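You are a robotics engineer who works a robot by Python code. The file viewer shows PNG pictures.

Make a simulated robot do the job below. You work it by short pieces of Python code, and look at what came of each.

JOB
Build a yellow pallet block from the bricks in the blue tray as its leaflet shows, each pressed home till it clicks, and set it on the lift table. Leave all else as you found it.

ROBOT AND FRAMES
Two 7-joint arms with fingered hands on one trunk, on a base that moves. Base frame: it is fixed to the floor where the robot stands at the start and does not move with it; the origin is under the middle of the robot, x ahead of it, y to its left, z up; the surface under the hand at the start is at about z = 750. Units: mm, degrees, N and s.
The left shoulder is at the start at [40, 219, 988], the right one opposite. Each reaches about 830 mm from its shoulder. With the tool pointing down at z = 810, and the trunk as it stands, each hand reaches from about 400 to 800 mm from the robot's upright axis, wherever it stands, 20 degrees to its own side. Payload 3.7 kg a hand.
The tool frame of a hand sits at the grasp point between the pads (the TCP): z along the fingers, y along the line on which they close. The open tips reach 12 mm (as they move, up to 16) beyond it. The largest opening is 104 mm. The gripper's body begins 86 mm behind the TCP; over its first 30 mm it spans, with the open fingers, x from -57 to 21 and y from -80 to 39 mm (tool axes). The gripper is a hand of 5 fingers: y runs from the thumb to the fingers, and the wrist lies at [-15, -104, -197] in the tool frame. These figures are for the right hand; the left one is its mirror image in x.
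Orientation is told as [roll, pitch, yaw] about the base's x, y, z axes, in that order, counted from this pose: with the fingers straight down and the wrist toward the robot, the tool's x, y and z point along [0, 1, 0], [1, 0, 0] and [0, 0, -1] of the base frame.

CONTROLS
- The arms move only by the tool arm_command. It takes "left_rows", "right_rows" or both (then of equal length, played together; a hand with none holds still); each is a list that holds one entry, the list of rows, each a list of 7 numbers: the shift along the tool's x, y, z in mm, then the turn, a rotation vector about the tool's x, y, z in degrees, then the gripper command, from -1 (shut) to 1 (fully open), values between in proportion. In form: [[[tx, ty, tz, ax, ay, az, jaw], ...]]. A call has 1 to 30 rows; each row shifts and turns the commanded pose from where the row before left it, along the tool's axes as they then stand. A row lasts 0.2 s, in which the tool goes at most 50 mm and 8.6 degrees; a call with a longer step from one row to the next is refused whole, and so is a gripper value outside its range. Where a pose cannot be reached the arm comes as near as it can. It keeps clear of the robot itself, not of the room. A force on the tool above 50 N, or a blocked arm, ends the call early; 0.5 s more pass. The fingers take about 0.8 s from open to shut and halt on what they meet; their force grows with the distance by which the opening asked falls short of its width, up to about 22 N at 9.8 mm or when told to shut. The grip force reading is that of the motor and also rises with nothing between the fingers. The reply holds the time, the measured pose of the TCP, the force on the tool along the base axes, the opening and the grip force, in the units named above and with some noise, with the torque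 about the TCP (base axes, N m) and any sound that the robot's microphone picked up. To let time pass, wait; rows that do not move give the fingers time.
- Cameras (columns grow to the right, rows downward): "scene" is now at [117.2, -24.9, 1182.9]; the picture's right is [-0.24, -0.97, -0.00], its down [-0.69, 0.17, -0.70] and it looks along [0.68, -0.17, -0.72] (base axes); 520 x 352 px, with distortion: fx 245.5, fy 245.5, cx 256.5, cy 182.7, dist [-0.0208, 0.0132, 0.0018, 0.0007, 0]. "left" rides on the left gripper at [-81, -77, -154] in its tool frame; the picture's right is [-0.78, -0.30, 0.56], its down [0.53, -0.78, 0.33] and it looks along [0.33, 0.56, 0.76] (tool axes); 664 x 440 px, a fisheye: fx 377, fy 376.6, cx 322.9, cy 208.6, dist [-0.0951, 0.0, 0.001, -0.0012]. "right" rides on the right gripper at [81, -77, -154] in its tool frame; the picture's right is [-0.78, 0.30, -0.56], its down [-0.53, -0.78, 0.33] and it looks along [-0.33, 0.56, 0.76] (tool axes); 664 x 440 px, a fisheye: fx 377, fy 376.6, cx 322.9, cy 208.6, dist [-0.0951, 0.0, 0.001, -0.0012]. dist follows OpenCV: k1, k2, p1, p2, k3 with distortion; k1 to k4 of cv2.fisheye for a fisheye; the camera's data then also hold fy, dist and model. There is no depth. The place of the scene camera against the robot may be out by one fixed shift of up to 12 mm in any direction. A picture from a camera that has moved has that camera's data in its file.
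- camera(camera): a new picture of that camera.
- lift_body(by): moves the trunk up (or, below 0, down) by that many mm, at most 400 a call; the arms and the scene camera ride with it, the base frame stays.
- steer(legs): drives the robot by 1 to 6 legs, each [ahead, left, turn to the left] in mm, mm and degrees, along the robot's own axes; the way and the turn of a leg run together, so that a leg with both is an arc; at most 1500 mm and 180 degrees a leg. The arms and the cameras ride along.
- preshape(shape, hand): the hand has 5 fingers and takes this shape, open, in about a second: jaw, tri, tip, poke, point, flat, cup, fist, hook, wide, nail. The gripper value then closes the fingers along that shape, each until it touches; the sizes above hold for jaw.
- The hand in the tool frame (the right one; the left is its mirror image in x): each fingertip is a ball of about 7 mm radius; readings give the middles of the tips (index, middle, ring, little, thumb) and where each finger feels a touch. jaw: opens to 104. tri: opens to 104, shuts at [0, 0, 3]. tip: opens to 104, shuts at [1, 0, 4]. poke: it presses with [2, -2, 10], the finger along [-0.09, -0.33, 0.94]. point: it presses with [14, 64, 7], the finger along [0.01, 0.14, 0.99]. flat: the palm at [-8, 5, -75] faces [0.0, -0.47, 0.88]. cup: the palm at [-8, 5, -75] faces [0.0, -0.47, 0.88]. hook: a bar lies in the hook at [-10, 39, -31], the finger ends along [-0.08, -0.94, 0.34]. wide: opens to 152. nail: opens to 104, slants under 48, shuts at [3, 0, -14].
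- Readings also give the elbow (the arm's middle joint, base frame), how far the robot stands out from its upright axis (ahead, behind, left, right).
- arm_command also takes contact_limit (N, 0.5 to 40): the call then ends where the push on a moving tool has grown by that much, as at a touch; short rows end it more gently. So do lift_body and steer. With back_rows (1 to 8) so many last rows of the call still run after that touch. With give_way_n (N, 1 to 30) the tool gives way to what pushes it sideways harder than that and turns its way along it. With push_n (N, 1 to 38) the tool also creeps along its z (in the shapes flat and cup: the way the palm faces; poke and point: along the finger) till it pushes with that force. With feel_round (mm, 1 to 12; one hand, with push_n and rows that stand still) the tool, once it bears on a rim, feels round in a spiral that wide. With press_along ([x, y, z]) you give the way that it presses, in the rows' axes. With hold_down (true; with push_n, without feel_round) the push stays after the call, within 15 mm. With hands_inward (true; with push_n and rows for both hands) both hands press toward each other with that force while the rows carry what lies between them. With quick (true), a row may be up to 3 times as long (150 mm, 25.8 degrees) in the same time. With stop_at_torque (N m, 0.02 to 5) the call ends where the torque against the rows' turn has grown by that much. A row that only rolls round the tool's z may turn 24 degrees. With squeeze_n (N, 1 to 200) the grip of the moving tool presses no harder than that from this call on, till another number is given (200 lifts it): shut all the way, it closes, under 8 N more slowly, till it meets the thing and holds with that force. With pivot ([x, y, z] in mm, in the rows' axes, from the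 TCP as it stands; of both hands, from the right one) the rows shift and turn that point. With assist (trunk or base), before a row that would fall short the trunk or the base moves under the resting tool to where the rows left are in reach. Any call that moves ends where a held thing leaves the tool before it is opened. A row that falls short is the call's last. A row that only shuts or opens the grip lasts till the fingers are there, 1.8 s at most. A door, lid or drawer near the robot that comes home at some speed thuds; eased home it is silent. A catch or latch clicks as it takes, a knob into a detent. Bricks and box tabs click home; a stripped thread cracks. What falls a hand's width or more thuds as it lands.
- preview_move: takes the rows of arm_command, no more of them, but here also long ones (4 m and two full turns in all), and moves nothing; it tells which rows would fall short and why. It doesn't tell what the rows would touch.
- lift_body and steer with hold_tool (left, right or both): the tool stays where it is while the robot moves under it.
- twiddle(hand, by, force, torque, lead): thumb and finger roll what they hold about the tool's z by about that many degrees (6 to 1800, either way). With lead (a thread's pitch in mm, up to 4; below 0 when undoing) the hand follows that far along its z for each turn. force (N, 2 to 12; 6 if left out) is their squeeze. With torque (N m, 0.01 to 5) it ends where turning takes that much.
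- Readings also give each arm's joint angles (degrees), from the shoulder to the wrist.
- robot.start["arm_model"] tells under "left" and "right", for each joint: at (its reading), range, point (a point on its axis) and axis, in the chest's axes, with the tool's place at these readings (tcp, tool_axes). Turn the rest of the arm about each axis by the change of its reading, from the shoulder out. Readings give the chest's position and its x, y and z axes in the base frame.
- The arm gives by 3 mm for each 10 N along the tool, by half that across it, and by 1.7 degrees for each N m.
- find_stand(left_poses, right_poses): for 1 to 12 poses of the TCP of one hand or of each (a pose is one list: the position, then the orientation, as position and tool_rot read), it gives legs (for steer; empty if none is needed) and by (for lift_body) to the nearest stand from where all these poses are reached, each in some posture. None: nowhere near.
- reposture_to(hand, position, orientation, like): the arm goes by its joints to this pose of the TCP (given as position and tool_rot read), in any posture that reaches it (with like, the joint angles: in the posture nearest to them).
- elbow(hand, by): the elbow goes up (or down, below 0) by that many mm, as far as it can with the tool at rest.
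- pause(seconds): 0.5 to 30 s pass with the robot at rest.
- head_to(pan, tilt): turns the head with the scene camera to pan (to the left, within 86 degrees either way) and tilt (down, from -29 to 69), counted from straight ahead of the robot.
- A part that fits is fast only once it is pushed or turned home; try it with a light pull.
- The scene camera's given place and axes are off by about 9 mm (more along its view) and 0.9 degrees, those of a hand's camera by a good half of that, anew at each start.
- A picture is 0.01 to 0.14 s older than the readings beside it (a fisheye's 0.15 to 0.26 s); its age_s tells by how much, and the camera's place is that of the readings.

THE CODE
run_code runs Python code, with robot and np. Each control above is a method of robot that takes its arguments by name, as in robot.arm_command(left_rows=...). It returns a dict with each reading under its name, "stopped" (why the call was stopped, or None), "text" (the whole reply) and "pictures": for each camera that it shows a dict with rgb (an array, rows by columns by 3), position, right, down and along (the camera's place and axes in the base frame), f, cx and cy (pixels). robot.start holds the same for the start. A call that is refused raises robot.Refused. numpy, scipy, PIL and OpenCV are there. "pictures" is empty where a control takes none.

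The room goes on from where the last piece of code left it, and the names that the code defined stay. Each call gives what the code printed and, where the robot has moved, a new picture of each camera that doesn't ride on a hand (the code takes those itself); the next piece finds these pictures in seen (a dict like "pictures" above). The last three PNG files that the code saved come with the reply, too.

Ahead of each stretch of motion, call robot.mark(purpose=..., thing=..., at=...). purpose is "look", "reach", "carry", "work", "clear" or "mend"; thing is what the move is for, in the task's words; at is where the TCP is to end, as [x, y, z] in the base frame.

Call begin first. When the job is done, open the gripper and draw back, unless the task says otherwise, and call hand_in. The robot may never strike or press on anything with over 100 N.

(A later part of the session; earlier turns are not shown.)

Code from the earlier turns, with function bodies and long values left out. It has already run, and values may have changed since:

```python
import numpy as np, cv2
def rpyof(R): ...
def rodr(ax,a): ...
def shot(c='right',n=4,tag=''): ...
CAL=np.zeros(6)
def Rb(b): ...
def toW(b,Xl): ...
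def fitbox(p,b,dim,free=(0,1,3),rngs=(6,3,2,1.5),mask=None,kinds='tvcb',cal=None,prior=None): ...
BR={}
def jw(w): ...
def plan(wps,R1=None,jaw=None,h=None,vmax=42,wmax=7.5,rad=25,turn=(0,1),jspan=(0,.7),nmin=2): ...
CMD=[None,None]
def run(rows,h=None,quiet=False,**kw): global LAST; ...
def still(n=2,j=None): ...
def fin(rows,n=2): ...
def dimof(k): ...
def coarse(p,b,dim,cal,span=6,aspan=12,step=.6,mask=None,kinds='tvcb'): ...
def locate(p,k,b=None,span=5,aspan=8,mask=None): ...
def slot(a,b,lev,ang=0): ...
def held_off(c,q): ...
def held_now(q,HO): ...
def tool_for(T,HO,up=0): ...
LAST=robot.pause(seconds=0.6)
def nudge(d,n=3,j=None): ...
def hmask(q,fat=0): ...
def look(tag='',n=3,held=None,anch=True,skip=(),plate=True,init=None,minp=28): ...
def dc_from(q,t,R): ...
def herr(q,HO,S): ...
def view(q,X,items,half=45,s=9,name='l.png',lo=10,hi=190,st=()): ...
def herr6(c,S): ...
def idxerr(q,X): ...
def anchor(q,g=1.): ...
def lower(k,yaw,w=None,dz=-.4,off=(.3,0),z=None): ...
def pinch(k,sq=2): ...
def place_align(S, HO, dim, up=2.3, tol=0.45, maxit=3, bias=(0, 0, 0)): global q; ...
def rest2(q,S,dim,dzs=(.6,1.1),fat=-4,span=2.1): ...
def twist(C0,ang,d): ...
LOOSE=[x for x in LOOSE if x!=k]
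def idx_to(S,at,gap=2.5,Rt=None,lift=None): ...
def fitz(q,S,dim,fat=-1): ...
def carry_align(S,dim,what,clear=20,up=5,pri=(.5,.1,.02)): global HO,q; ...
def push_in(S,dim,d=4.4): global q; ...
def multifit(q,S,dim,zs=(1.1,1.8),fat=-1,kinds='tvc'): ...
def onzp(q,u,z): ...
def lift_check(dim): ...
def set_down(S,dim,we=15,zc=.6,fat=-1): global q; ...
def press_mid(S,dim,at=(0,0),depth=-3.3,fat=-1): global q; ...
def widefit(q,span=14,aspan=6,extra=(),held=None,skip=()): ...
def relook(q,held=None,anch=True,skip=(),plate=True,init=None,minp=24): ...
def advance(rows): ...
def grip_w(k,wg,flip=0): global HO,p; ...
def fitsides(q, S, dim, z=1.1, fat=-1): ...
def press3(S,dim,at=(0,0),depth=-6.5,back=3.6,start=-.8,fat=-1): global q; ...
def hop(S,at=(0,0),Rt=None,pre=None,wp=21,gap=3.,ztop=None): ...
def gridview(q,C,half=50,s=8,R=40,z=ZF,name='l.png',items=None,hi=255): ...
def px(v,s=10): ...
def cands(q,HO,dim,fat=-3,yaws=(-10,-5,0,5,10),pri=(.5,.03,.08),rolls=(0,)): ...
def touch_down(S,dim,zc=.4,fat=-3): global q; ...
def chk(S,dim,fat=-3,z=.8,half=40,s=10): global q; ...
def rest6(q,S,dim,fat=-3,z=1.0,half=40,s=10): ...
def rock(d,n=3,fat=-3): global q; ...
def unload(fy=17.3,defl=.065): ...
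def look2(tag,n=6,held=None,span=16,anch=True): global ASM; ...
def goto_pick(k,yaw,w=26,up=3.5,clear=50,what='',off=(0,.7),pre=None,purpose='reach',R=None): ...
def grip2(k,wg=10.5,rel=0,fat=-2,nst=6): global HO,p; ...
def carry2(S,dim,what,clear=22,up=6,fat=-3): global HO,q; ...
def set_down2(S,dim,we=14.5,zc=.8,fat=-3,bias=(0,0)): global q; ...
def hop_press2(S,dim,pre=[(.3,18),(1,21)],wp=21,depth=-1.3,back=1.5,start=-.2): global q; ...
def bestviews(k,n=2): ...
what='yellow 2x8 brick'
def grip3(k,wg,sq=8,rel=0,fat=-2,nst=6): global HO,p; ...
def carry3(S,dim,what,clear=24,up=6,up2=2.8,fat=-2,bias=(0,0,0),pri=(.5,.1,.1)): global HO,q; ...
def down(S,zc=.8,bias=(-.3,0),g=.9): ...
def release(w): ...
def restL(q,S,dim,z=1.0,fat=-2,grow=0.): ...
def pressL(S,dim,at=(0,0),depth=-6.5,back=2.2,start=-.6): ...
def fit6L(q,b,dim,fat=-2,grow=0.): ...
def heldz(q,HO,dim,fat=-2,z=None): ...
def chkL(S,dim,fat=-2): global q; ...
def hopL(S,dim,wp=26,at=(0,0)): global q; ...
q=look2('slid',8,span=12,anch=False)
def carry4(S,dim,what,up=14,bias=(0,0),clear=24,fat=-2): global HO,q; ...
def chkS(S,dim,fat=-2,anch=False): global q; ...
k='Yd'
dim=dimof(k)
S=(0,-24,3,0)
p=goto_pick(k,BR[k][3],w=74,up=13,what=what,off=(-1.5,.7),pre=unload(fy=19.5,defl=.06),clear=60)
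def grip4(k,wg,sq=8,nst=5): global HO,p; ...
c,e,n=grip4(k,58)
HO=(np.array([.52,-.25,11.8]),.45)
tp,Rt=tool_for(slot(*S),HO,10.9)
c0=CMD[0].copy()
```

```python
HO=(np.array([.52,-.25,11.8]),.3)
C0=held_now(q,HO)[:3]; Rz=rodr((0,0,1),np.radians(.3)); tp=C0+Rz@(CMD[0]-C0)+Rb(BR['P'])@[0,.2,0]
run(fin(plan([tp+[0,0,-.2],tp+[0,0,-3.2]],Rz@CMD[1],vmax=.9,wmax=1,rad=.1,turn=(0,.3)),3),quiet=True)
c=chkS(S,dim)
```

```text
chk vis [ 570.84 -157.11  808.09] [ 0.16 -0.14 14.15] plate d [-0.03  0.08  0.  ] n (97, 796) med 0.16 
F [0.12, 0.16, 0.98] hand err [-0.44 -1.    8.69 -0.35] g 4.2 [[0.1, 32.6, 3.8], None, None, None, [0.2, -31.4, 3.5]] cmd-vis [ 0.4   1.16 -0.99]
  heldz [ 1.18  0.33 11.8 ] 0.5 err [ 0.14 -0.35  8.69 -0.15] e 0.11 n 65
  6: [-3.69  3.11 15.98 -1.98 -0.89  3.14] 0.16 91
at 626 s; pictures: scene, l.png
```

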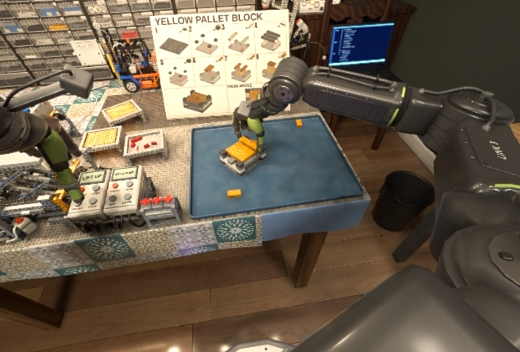

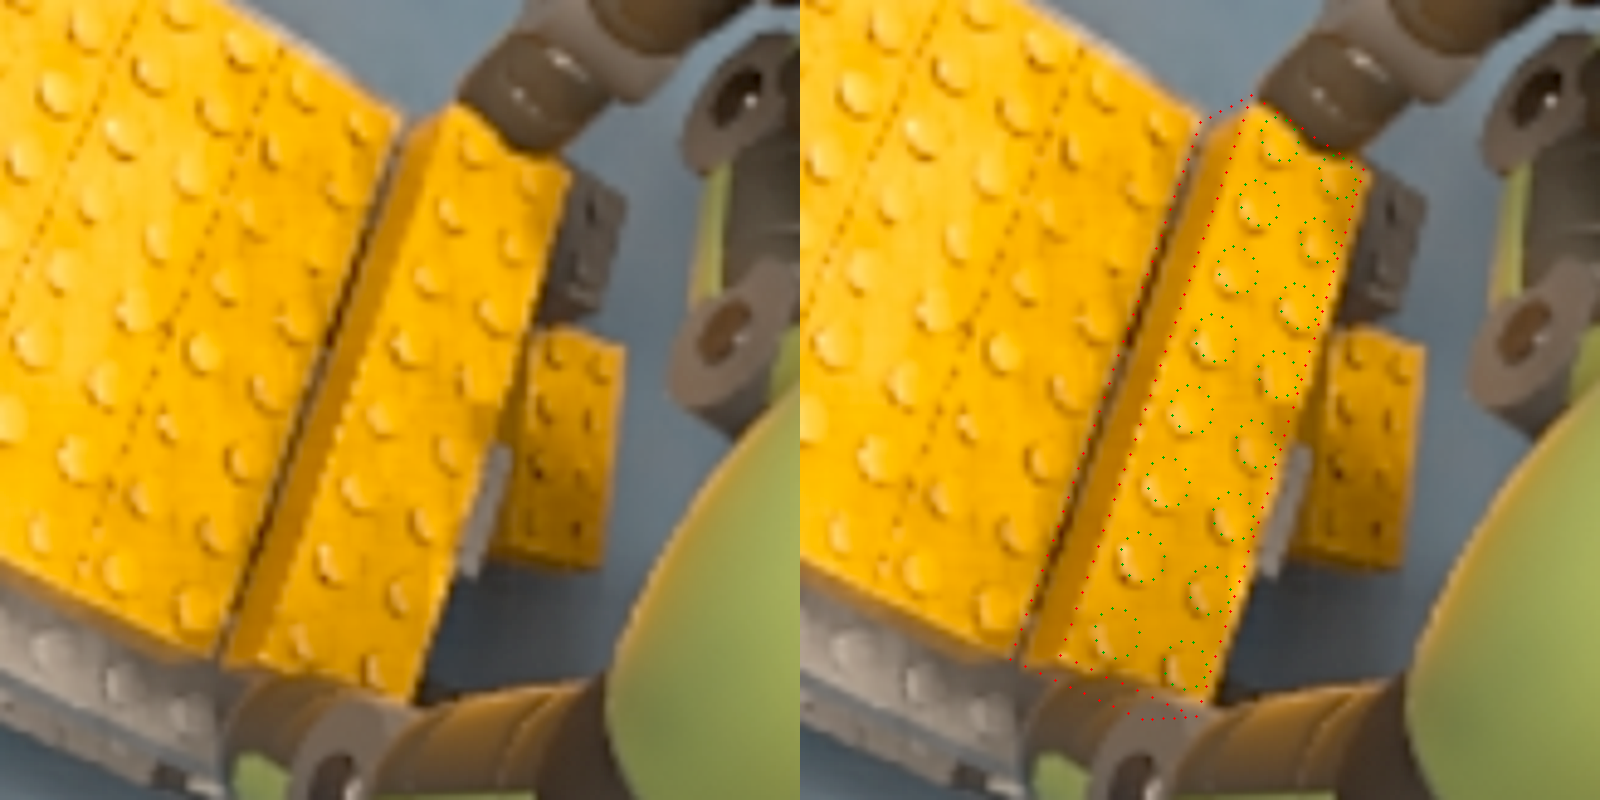

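```python
Rp=Rb(BR['P'])
run([nudge(Rp@[0,.4,.6],0)[0],nudge(Rp@[0,.5,0],0)[0],nudge(Rp@[0,.4,0],0)[0]]+still(3),quiet=True)
def fitroll(q,dim,fat=-2,rolls=(-12,-8,-4,0,4,8)):
    hb=held_now(q,HO); best=None
    for ro in rolls:
        b0=np.r_[hb,ro,0]; R_=Rb(b0); b0[:3]=hb[:3]+[0,0,8.5]-R_@[0,0,8.5]
        c,e,n=fitbox(q,b0,dim,free=(0,1,3,4),cal=CAL+q['dc'],rngs=(1.8,1.3,1.1),mask=hmask(q,fat),kinds='tvcb',prior=np.array([0,0,0,.03])); sc=n/(e+.12)
        if best is None or sc>best[0]: best=(sc,c,e,n)
    print('  roll fit',herr6(best[1],S).round(2),'e %.2f n %d'%best[2:]); return best[1]
def chkR(S,dim):
    global q
    q=look('chk',10,(HO,dim),anch=False); print('F',LAST['right_mean force'],'hand err',herr(q,HO,S).round(2),'g',LAST['right_gripper_force'],LAST.get('right_touch'),'cmd-vis',(Rb(BR['P']).T@(CMD[0]-q['vt'])).round(2))
    c=fitroll(q,dim); h_=int(max(45,dim[0]*1.3)); view(q,c,[(c,dim)],h_,400/h_,hi=255,st=[(c,dim)]); return c
c=chkR(S,dim)
```

```text
chk vis [ 570.73 -155.86  808.57] [ 0.19 -0.17 14.17] plate d [ 0.02  0.01 -0.02] n (98, 717) med 0.17 
F [0.16, -0.29, -0.4] hand err [-0.23  0.22  9.18 -0.31] g 4.5 [[0.1, 32.2, 4.1], None, None, None, [0.4, -31.8, 2.7]] cmd-vis [ 0.19  1.23 -0.87]
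  roll fit [-0.29 -0.17  9.36 -0.17 -3.19  0.  ] e 0.17 n 87
at 627 s; pictures: scene, l.png
```

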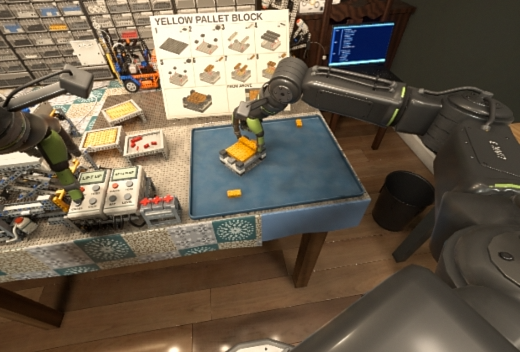

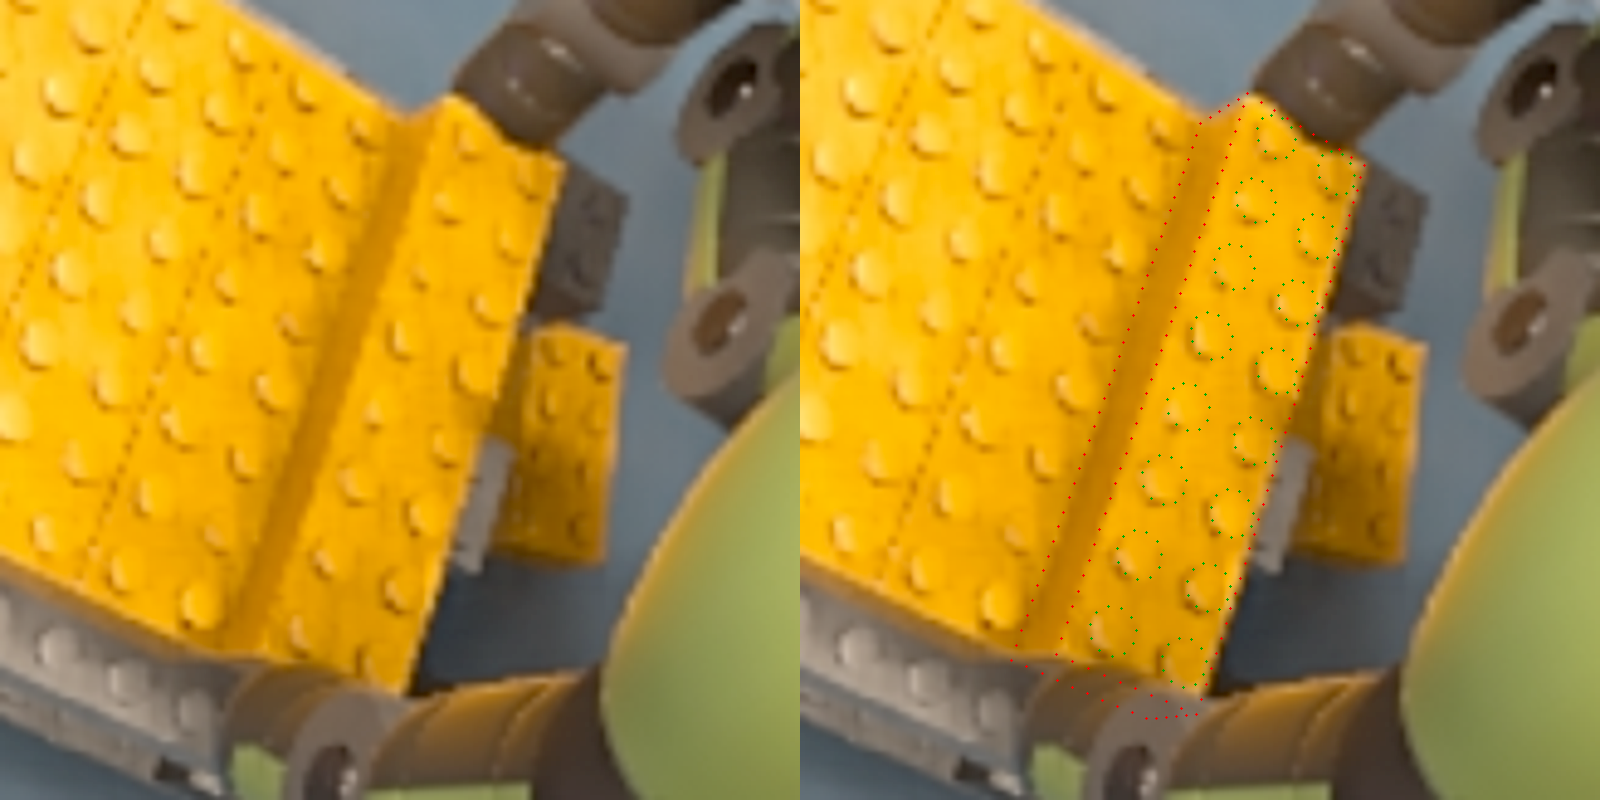

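```python
run([nudge(Rp@[.1,.15,-.8],0)[0],nudge([0,0,-.9],0)[0],nudge([0,0,-.9],0)[0]]+still(2),quiet=True)
c=chkR(S,dim)
if LAST['right_mean force'][2]<.6 and herr(q,HO,S)[2]<7.8 and abs(c[4])<6:
    e=herr(q,HO,S); run(fin(plan([CMD[0]+[0,0,2.6-e[2]]],vmax=1.3),3),quiet=True); c=chkR(S,dim)
    T=slot(*S)+[0,0,herr(q,HO,S)[2],0]; N_=slot(0,-8,3,0)
    view(q,toW(T,np.array([26,3,0.])),[(T,dim),(N_,dim,(255,0,255))],28,14,lo=30,hi=255,st=[(T,dim),(N_,dim)],name='e1.png')
```

```text
chk vis [ 570.39 -155.29  805.49] [ 0.07 -0.17 14.22] plate d [-0.14  0.35 -0.04] n (91, 745) med 0.17 
F [-0.02, -0.33, 0.06] hand err [-0.35  0.47  6.09 -0.21] g 4.6 [[0.2, 32.5, 4.0], None, None, None, [-1.1, -31.7, 3.8]] cmd-vis [ 0.47  0.74 -0.39]
  roll fit [-0.15  0.02  6.11 -0.09 -2.16  0.  ] e 0.14 n 74
chk vis [ 570.43 -155.64  801.77] [-0.06 -0.32 14.22] plate d [-0.18  0.12  0.06] n (84, 752) med 0.18 
F [0.41, 0.73, -0.04] hand err [-0.25 -0.07  2.36 -0.28] g 4.4 [[0.4, 31.8, 4.0], None, None, None, [0.4, -31.7, 3.2]] cmd-vis [ 0.52  1.09 -0.15]
  roll fit [-0.72  0.09  2.55 -0.26 -0.18  0.  ] e 0.14 n 70
at 630 s; pictures: scene, l.png, e1.png
```

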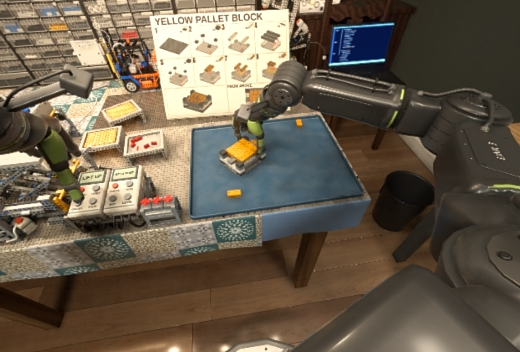

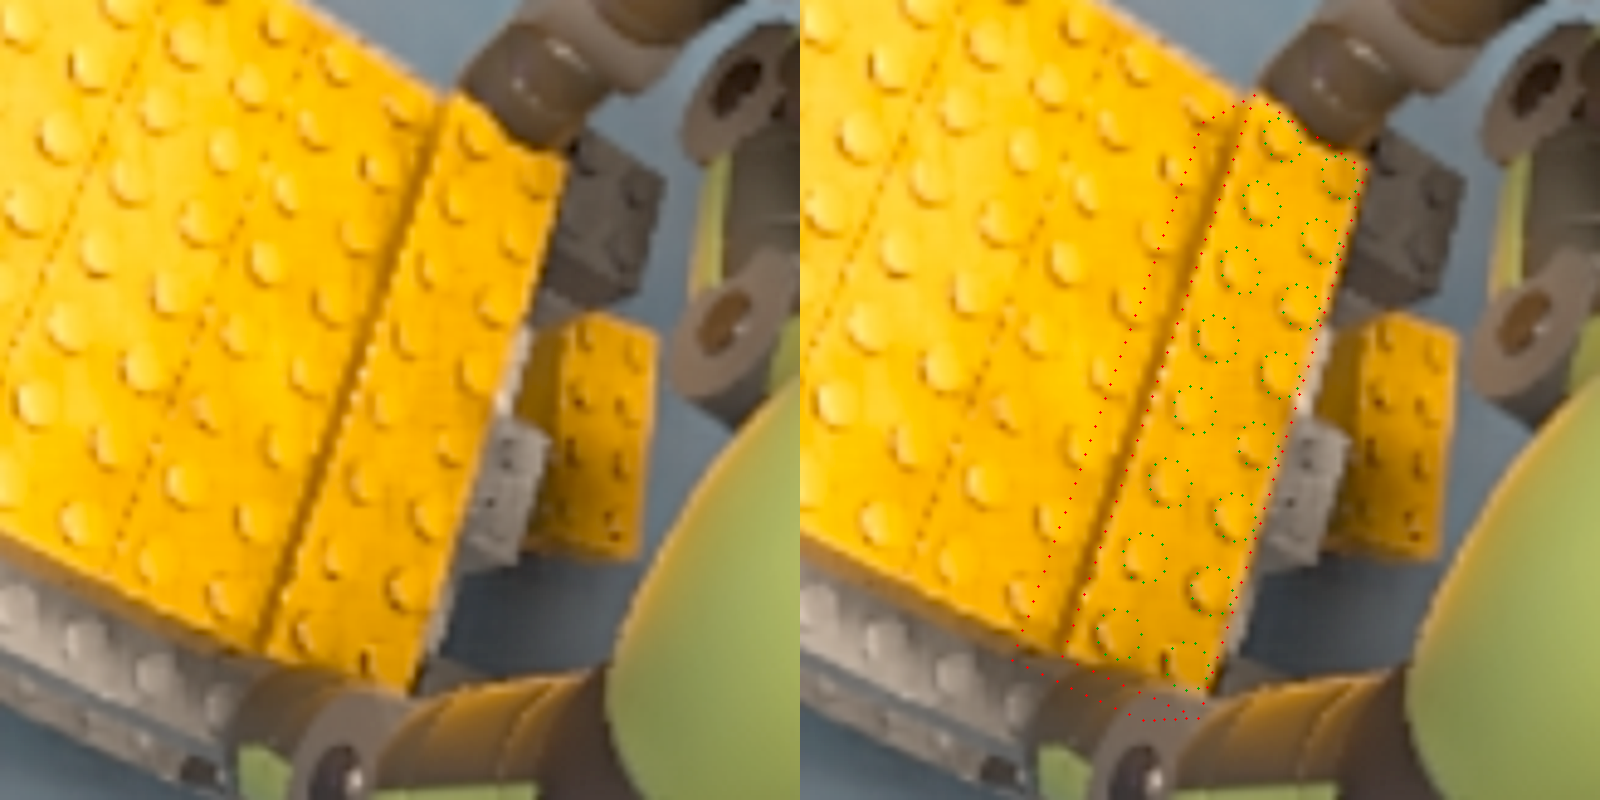

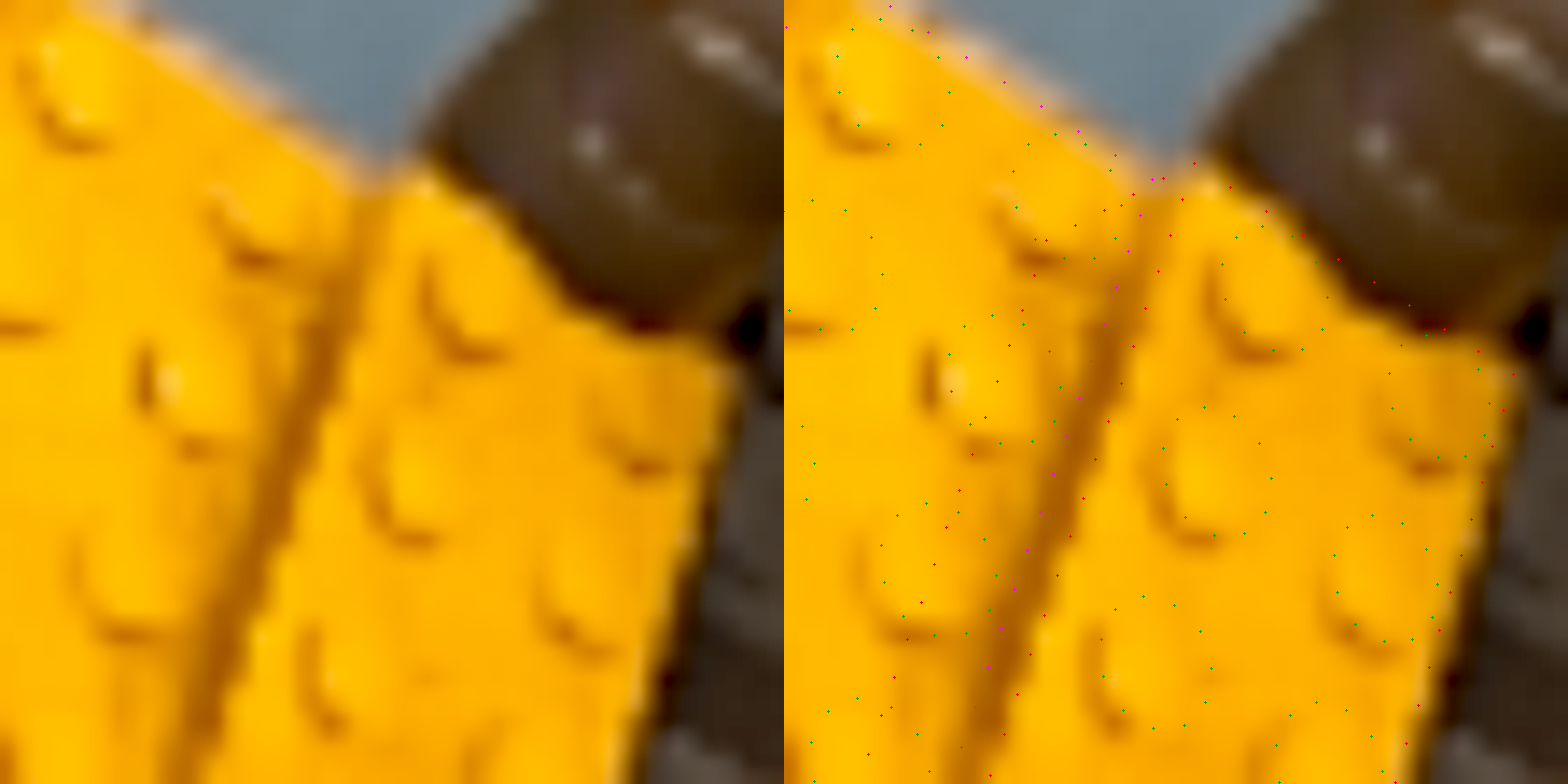

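```python
run([nudge(Rb(BR['P'])@[.25,-.1,-.6],0)[0],nudge([0,0,-.55],0)[0],nudge([0,0,-.5],0)[0]]+still(3),quiet=True); c=chkR(S,dim)
T=slot(*S)+[0,0,1.2,0]; N_=slot(0,-8,3,0)
view(q,toW(T,np.array([26,3,0.])),[(T,dim),(N_,dim,(255,0,255))],28,14,lo=30,hi=255,st=[(T,dim),(N_,dim)],name='e1.png')
```

```text
chk vis [ 571.45 -155.58  801.02] [ 0.18 -0.1  14.19] plate d [ 0.26 -0.21 -0.1 ] n (84, 728) med 0.18 
F [0.05, 0.09, 0.84] hand err [ 0.54  0.05  1.63 -0.21] g 4.1 [[-0.1, 31.7, 4.1], None, None, None, [-1.4, -31.5, 2.9]] cmd-vis [-0.23  1.19 -1.06]
  roll fit [ 0.62 -0.16  1.71  0.23  0.49  0.  ] e 0.16 n 76
at 631 s; pictures: scene, l.png, e1.png
```

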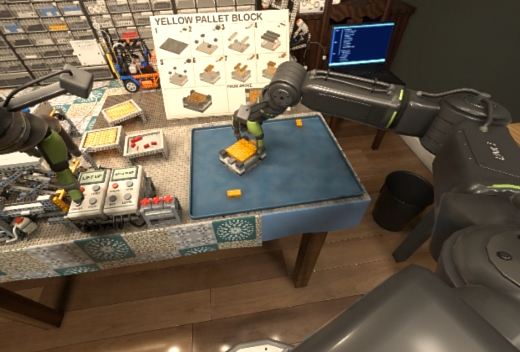

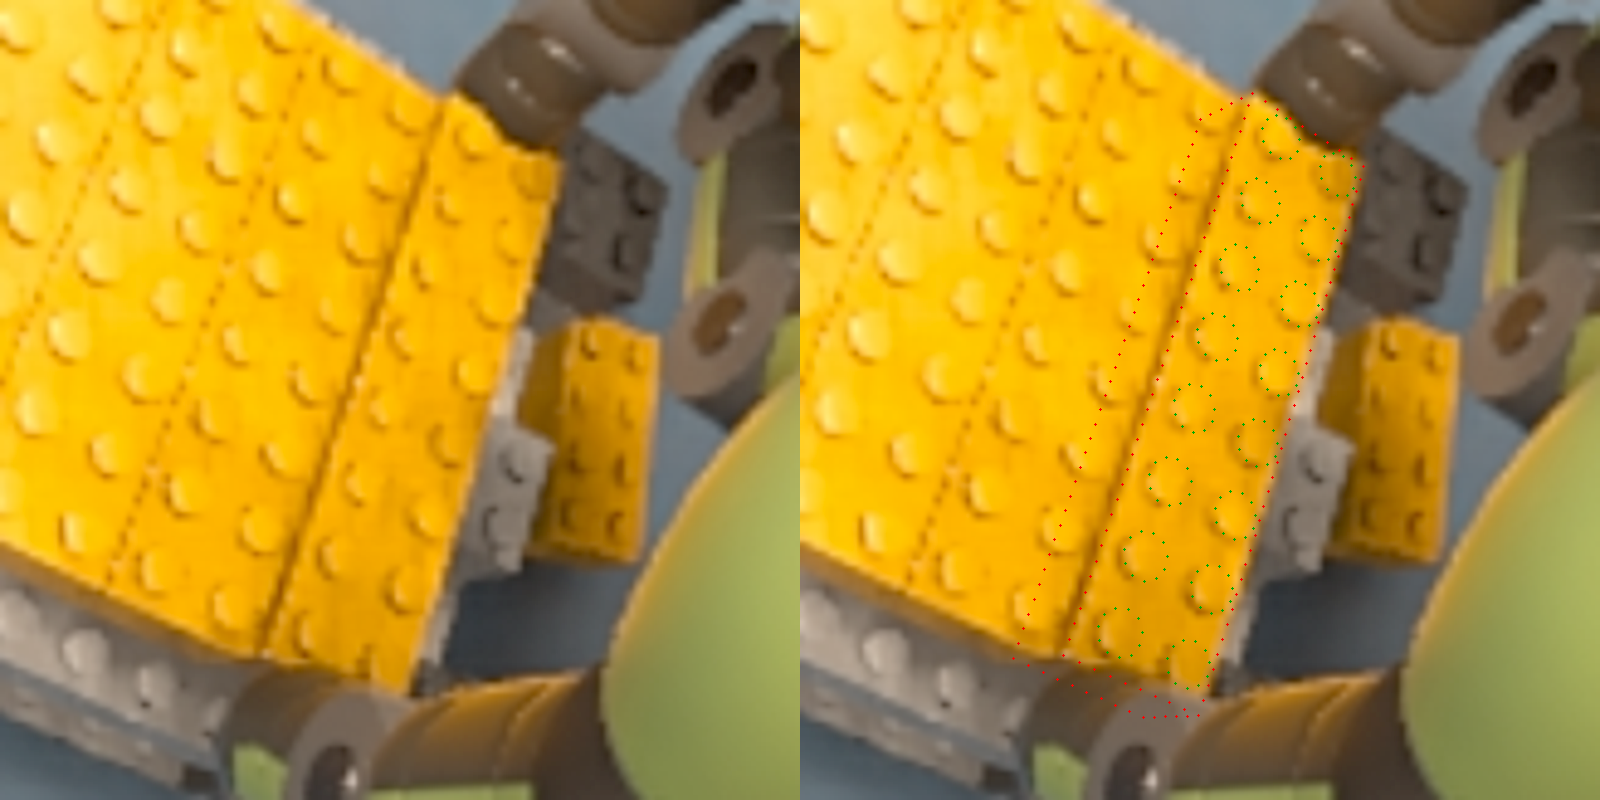

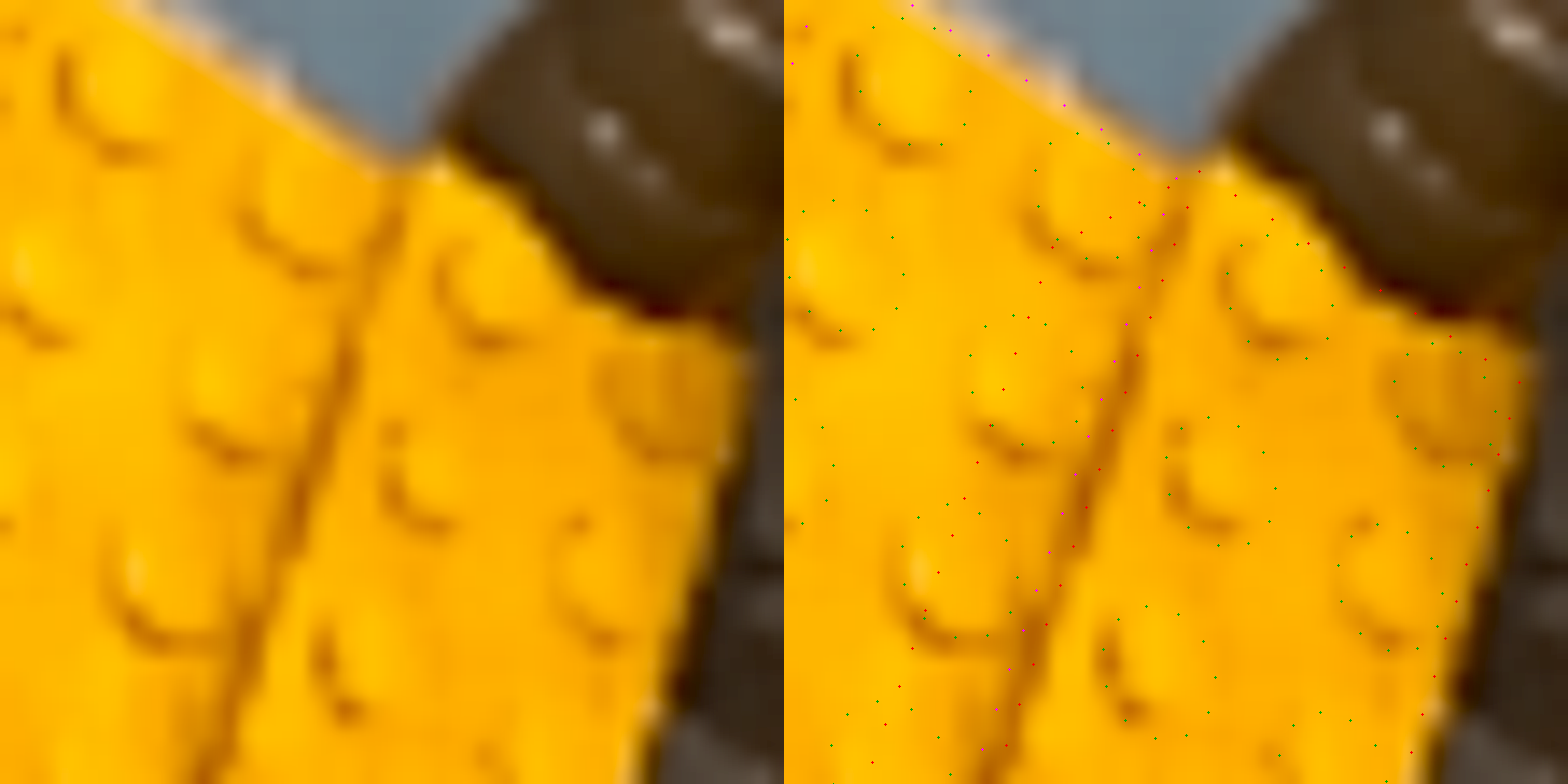

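```python
robot.mark(purpose='work',thing=what,at=[round(x) for x in CMD[0]])
run([nudge(Rb(BR['P'])@[-.45,0,.2],0)[0],nudge(Rb(BR['P'])@[-.45,0,0],0)[0]]+still(3),quiet=True); c=chkR(S,dim)
T=slot(*S)+[0,0,1.2,0]; N_=slot(0,-8,3,0)
view(q,toW(T,np.array([26,3,0.])),[(T,dim),(N_,dim,(255,0,255))],28,14,lo=30,hi=255,st=[(T,dim),(N_,dim)],name='e1.png')
```

```text
chk vis [ 569.44 -154.88  800.28] [-0.08 -0.26 14.2 ] plate d [-1.06  0.29 -0.06] n (80, 749) med 0.17 
F [1.08, -0.01, 0.48] hand err [-0.21  0.64  0.88 -0.14] g 4.6 [[-0.1, 31.8, 4.1], None, None, None, [-1.3, -33.1, 2.1]] cmd-vis [ 0.63  0.01 -0.12]
  roll fit [-1.18 -0.77  1.06 -0.11 -9.68  0.  ] e 0.18 n 71
at 632 s; pictures: scene, l.png, e1.png
```

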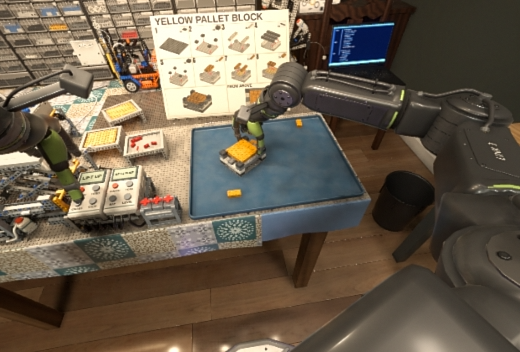

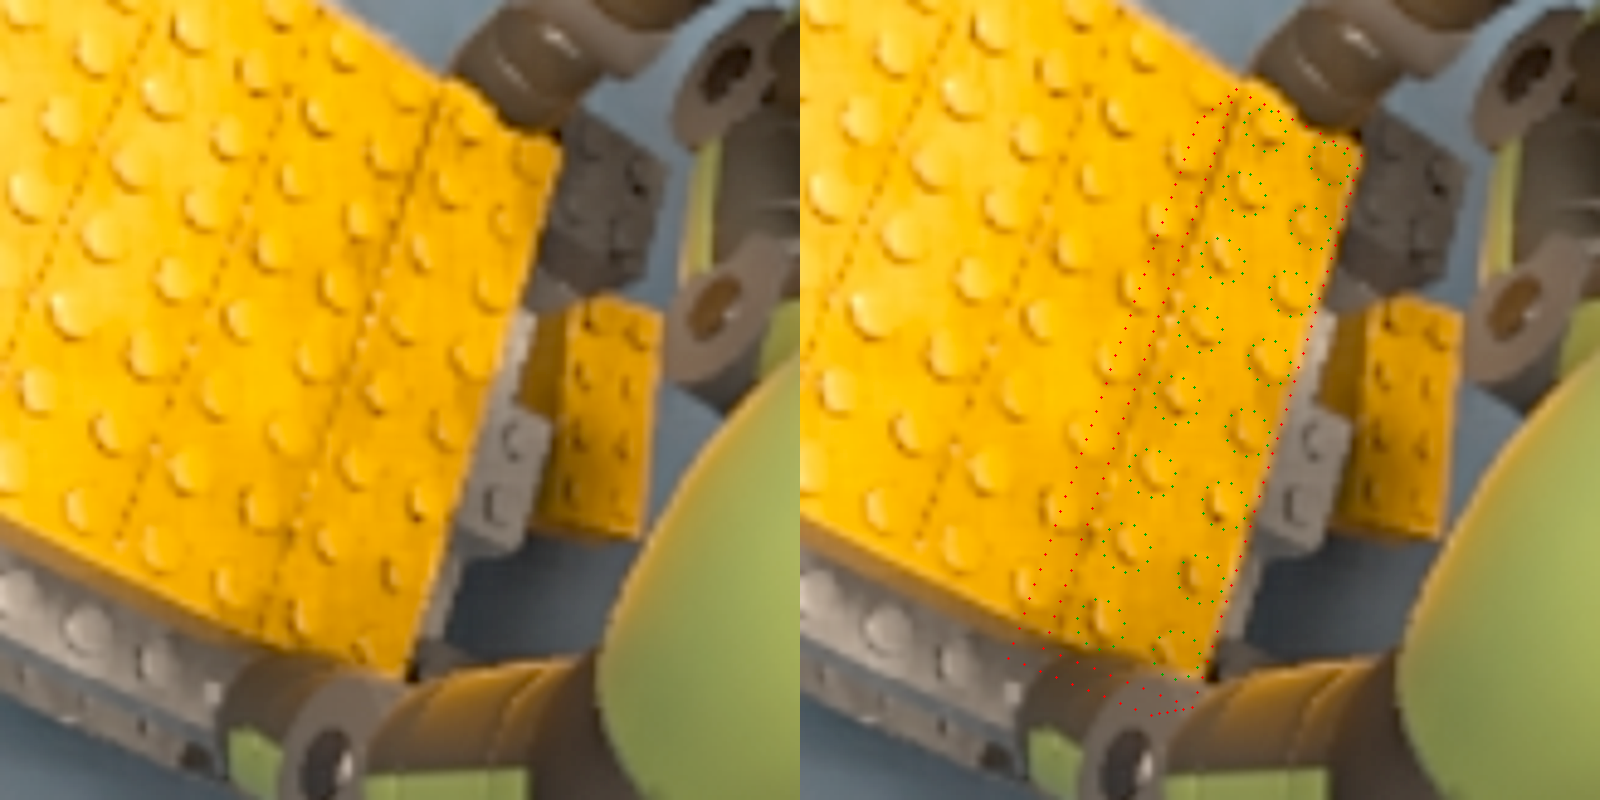

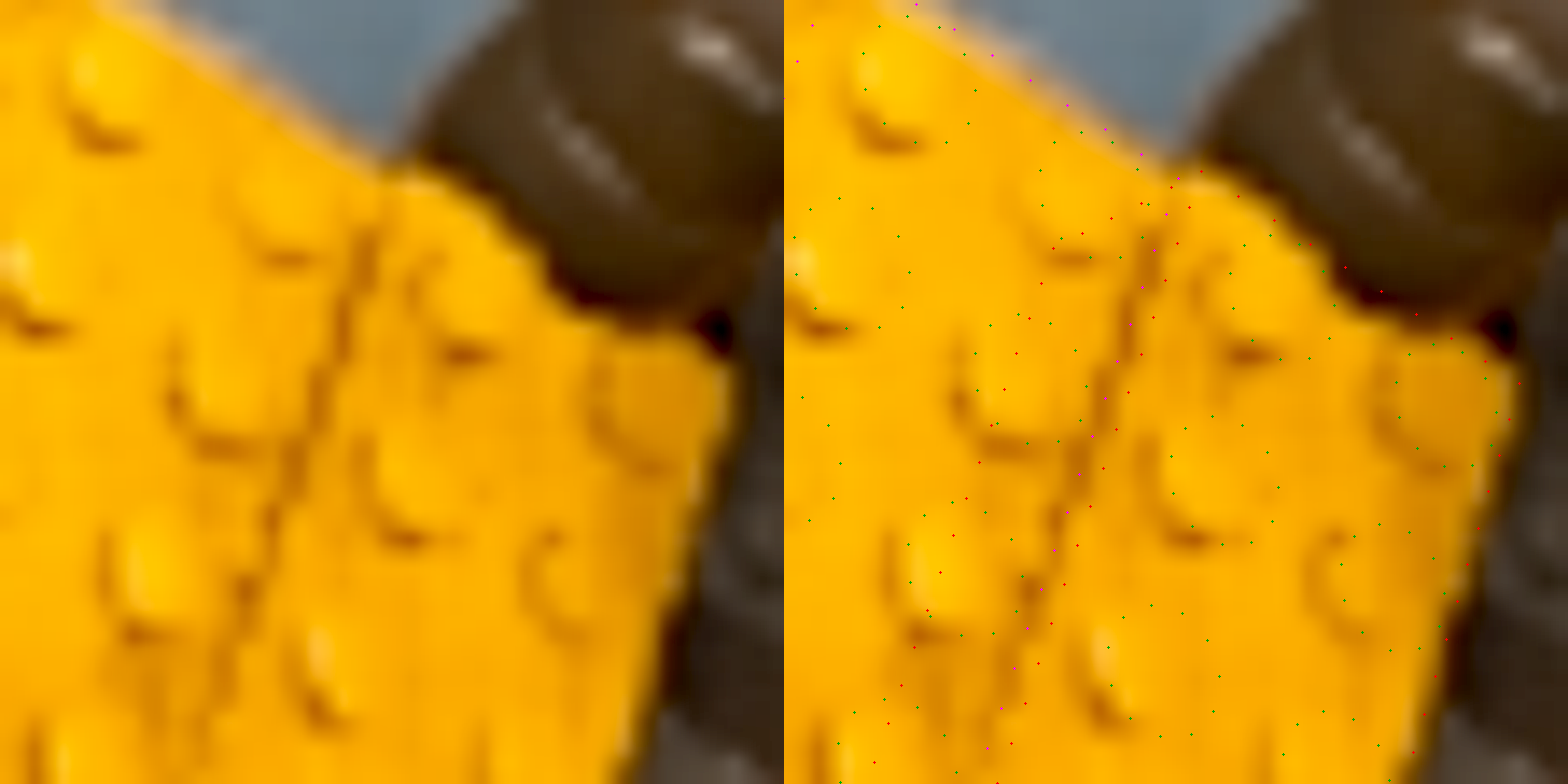

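```python
if release(72):
    e=hopL(S,dim)
    T=slot(*S)+[0,0,1.0,0]; N_=slot(0,-8,3,0)
    view(q,toW(T,np.array([-22,3,0.])),[(T,dim),(N_,dim,(255,0,255))],28,14,lo=30,hi=255,st=[(T,dim),(N_,dim)],name='e1.png')
```

```text
released [-0.8 43.3  3.5] [ -0.5 -44.3   3.8] None
t 635.8 p [551.4, -158.7, 813.8] [0.1, -0.3, 14.5] F [0.5, 0.0, -0.1] T [0.0, 0.04, 0.0] w 25.5 g 0.0 idx [0.4, 17.3, 3.0] th [0.2, -19.9, 2.5]   {'mean force': [-0.09, 0.04, 0.11]}
hop vis [ 551.41 -162.71  814.16] [-0.1  -0.15 14.17] plate d [-0.15 -0.05 -0.06] n (101, 853) med 0.17   vis-cmd [ 0.43 -0.21  0.06] [-0.05 -0.17 -0.39]
  multi [-0.26  0.76  1.7  -0.07] 0.18 74
idx [ 0.41 -0.46  5.01] [ 0.4 17.3  3. ]
at 636 s; pictures: scene, l.png, e1.png
```

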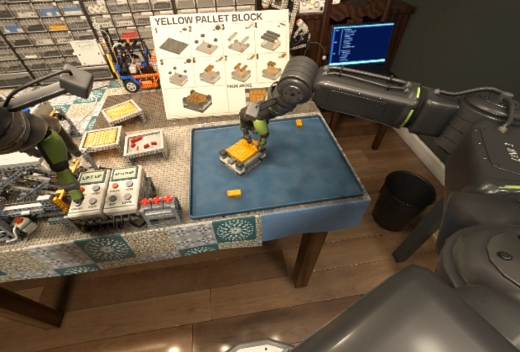

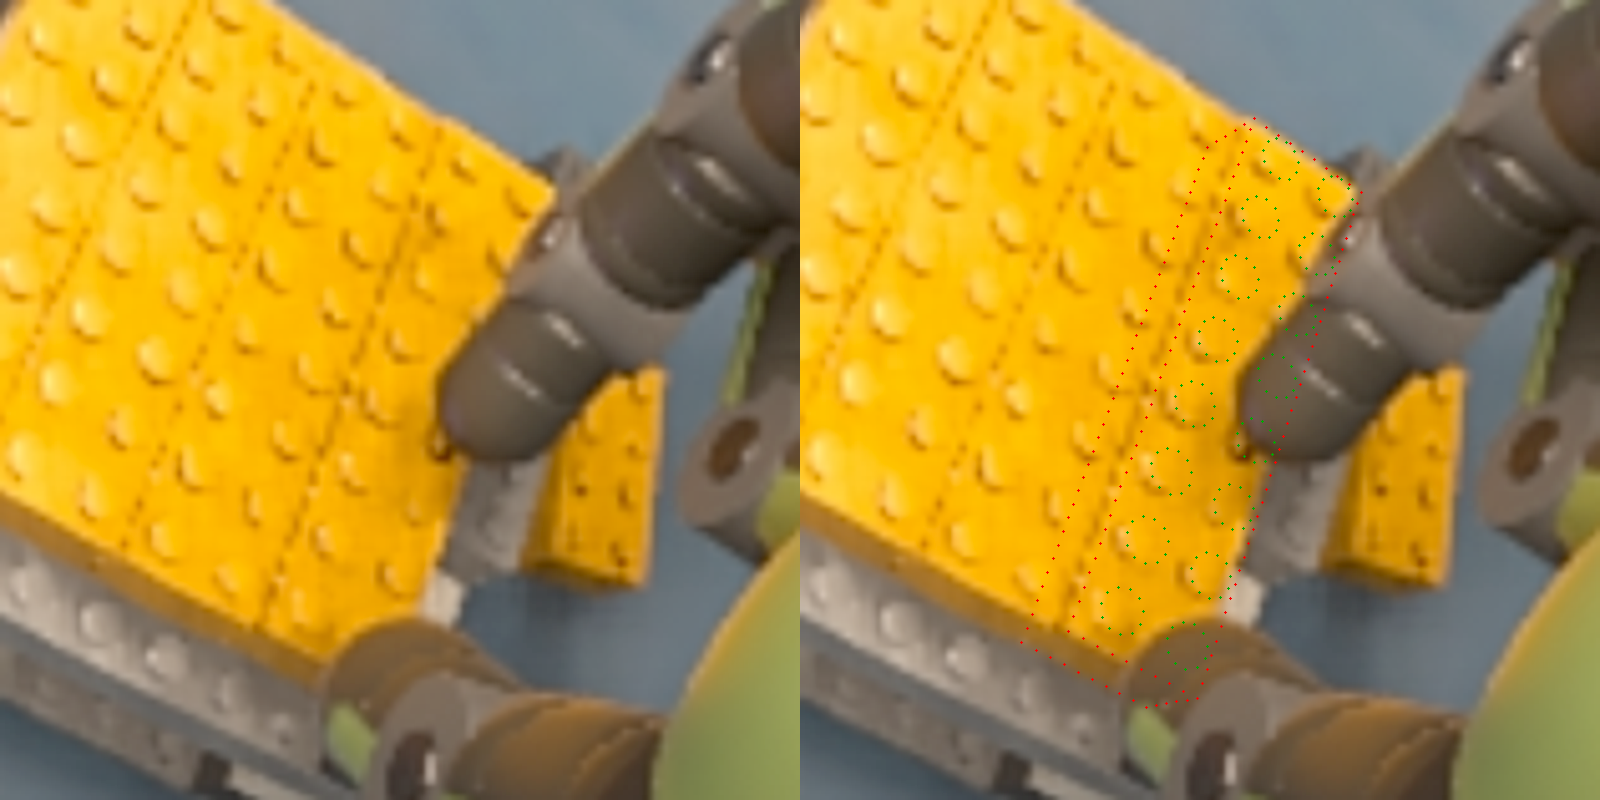

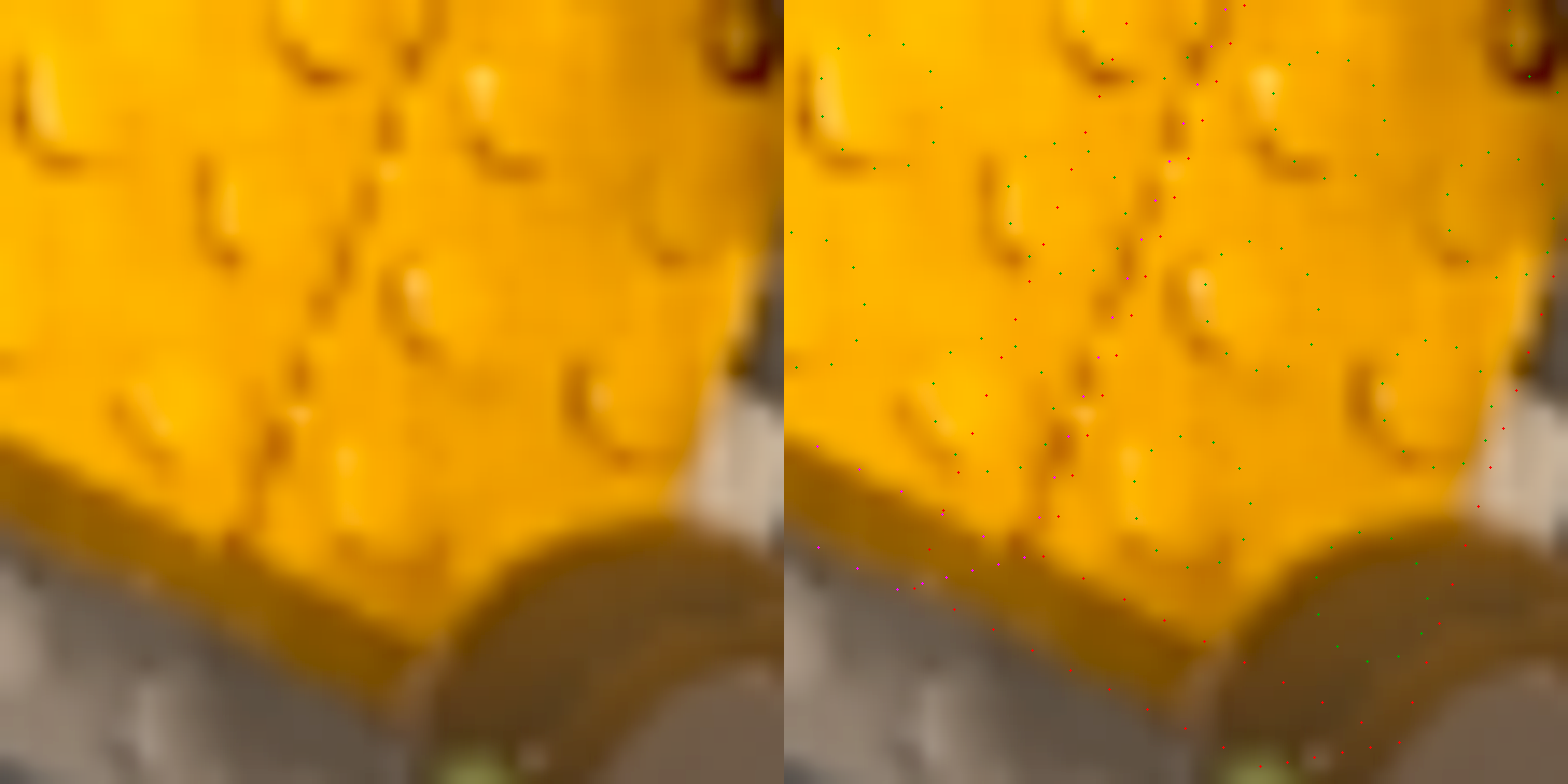

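```python
IDX=np.array([2.6,19.0,12.0])
ok=pressL(S,dim,at=(0,0))
```

```text
t 638.2 p [549.8, -159.0, 807.1] [-0.3, -2.6, 14.9] F [-1.2, -1.5, 23.8] T [0.14, -0.42, 0.01] w 26.2 g 0.2 idx [0.3, 18.2, 3.5] th [0.1, -20.8, 2.3]   {'mean force': [-0.77, -1.3, 24.22], 'touch': [[2.9, 19.5, 11.7], None, None, None, None]}
click False
pressed vis [ 551.34 -162.62  808.22] [-0.37 -2.3  14.61] plate d [0.11 0.01 0.06] n (94, 810) med 0.16 
  fitz z 0.49 tilt [-0.96 -0.59] e 0.28 68
  contact [0.52 0.07 0.1 ]
at 638 s; pictures: scene, l.png
```

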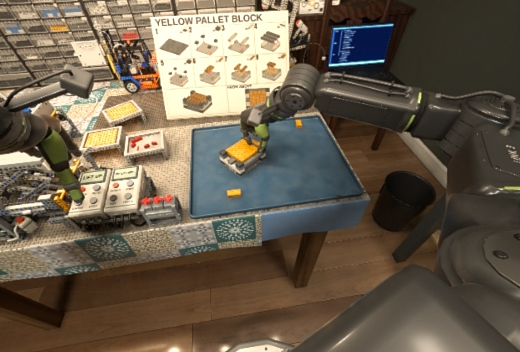

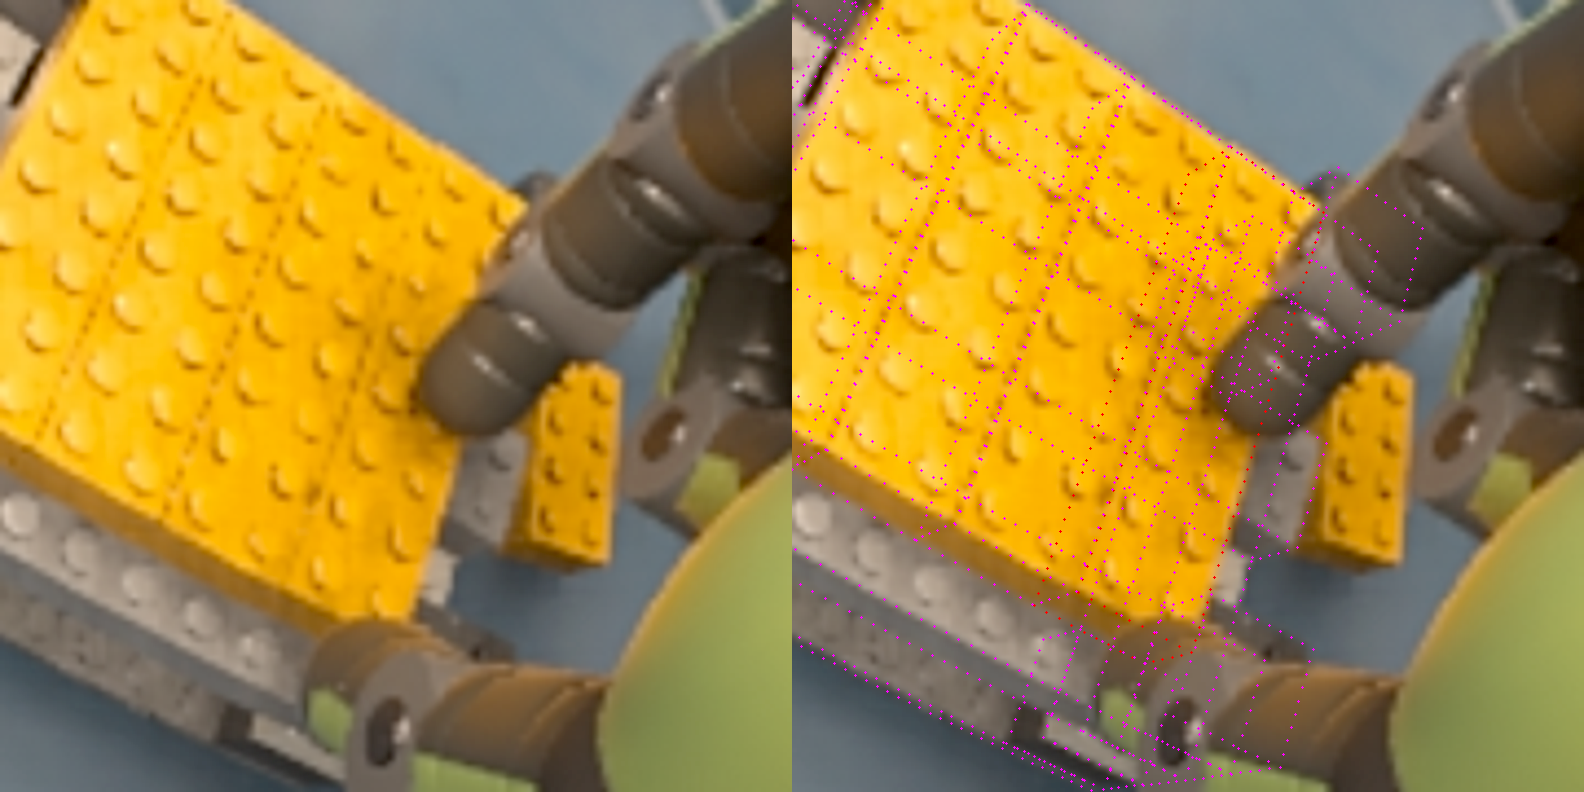

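```python
ok=rock((1.5,-2,-3),fat=-2)
```

```text
t 639.7 p [550.4, -158.8, 806.0] [-0.1, -2.7, 14.9] F [-4.8, -1.4, 26.7] T [0.2, -0.44, -0.02] w 25.0 g 0.1 idx [1.0, 18.0, 3.3] th [0.1, -20.8, 2.3]  ['heard: click'] {'mean force': [-4.34, -1.34, 27.81], 'touch': [[2.4, 19.0, 12.7], None, None, None, None]}
click True
pressed vis [ 552.57 -163.86  807.95] [ 0.   -2.33 14.67] plate d [ 0.22  0.01 -0.05] n (92, 811) med 0.19 
  fitz z 0.29 tilt [-2.1   0.47] e 0.21 70
  contact [ 0.75 -1.8  -1.17]
at 640 s; pictures: scene, l.png
```

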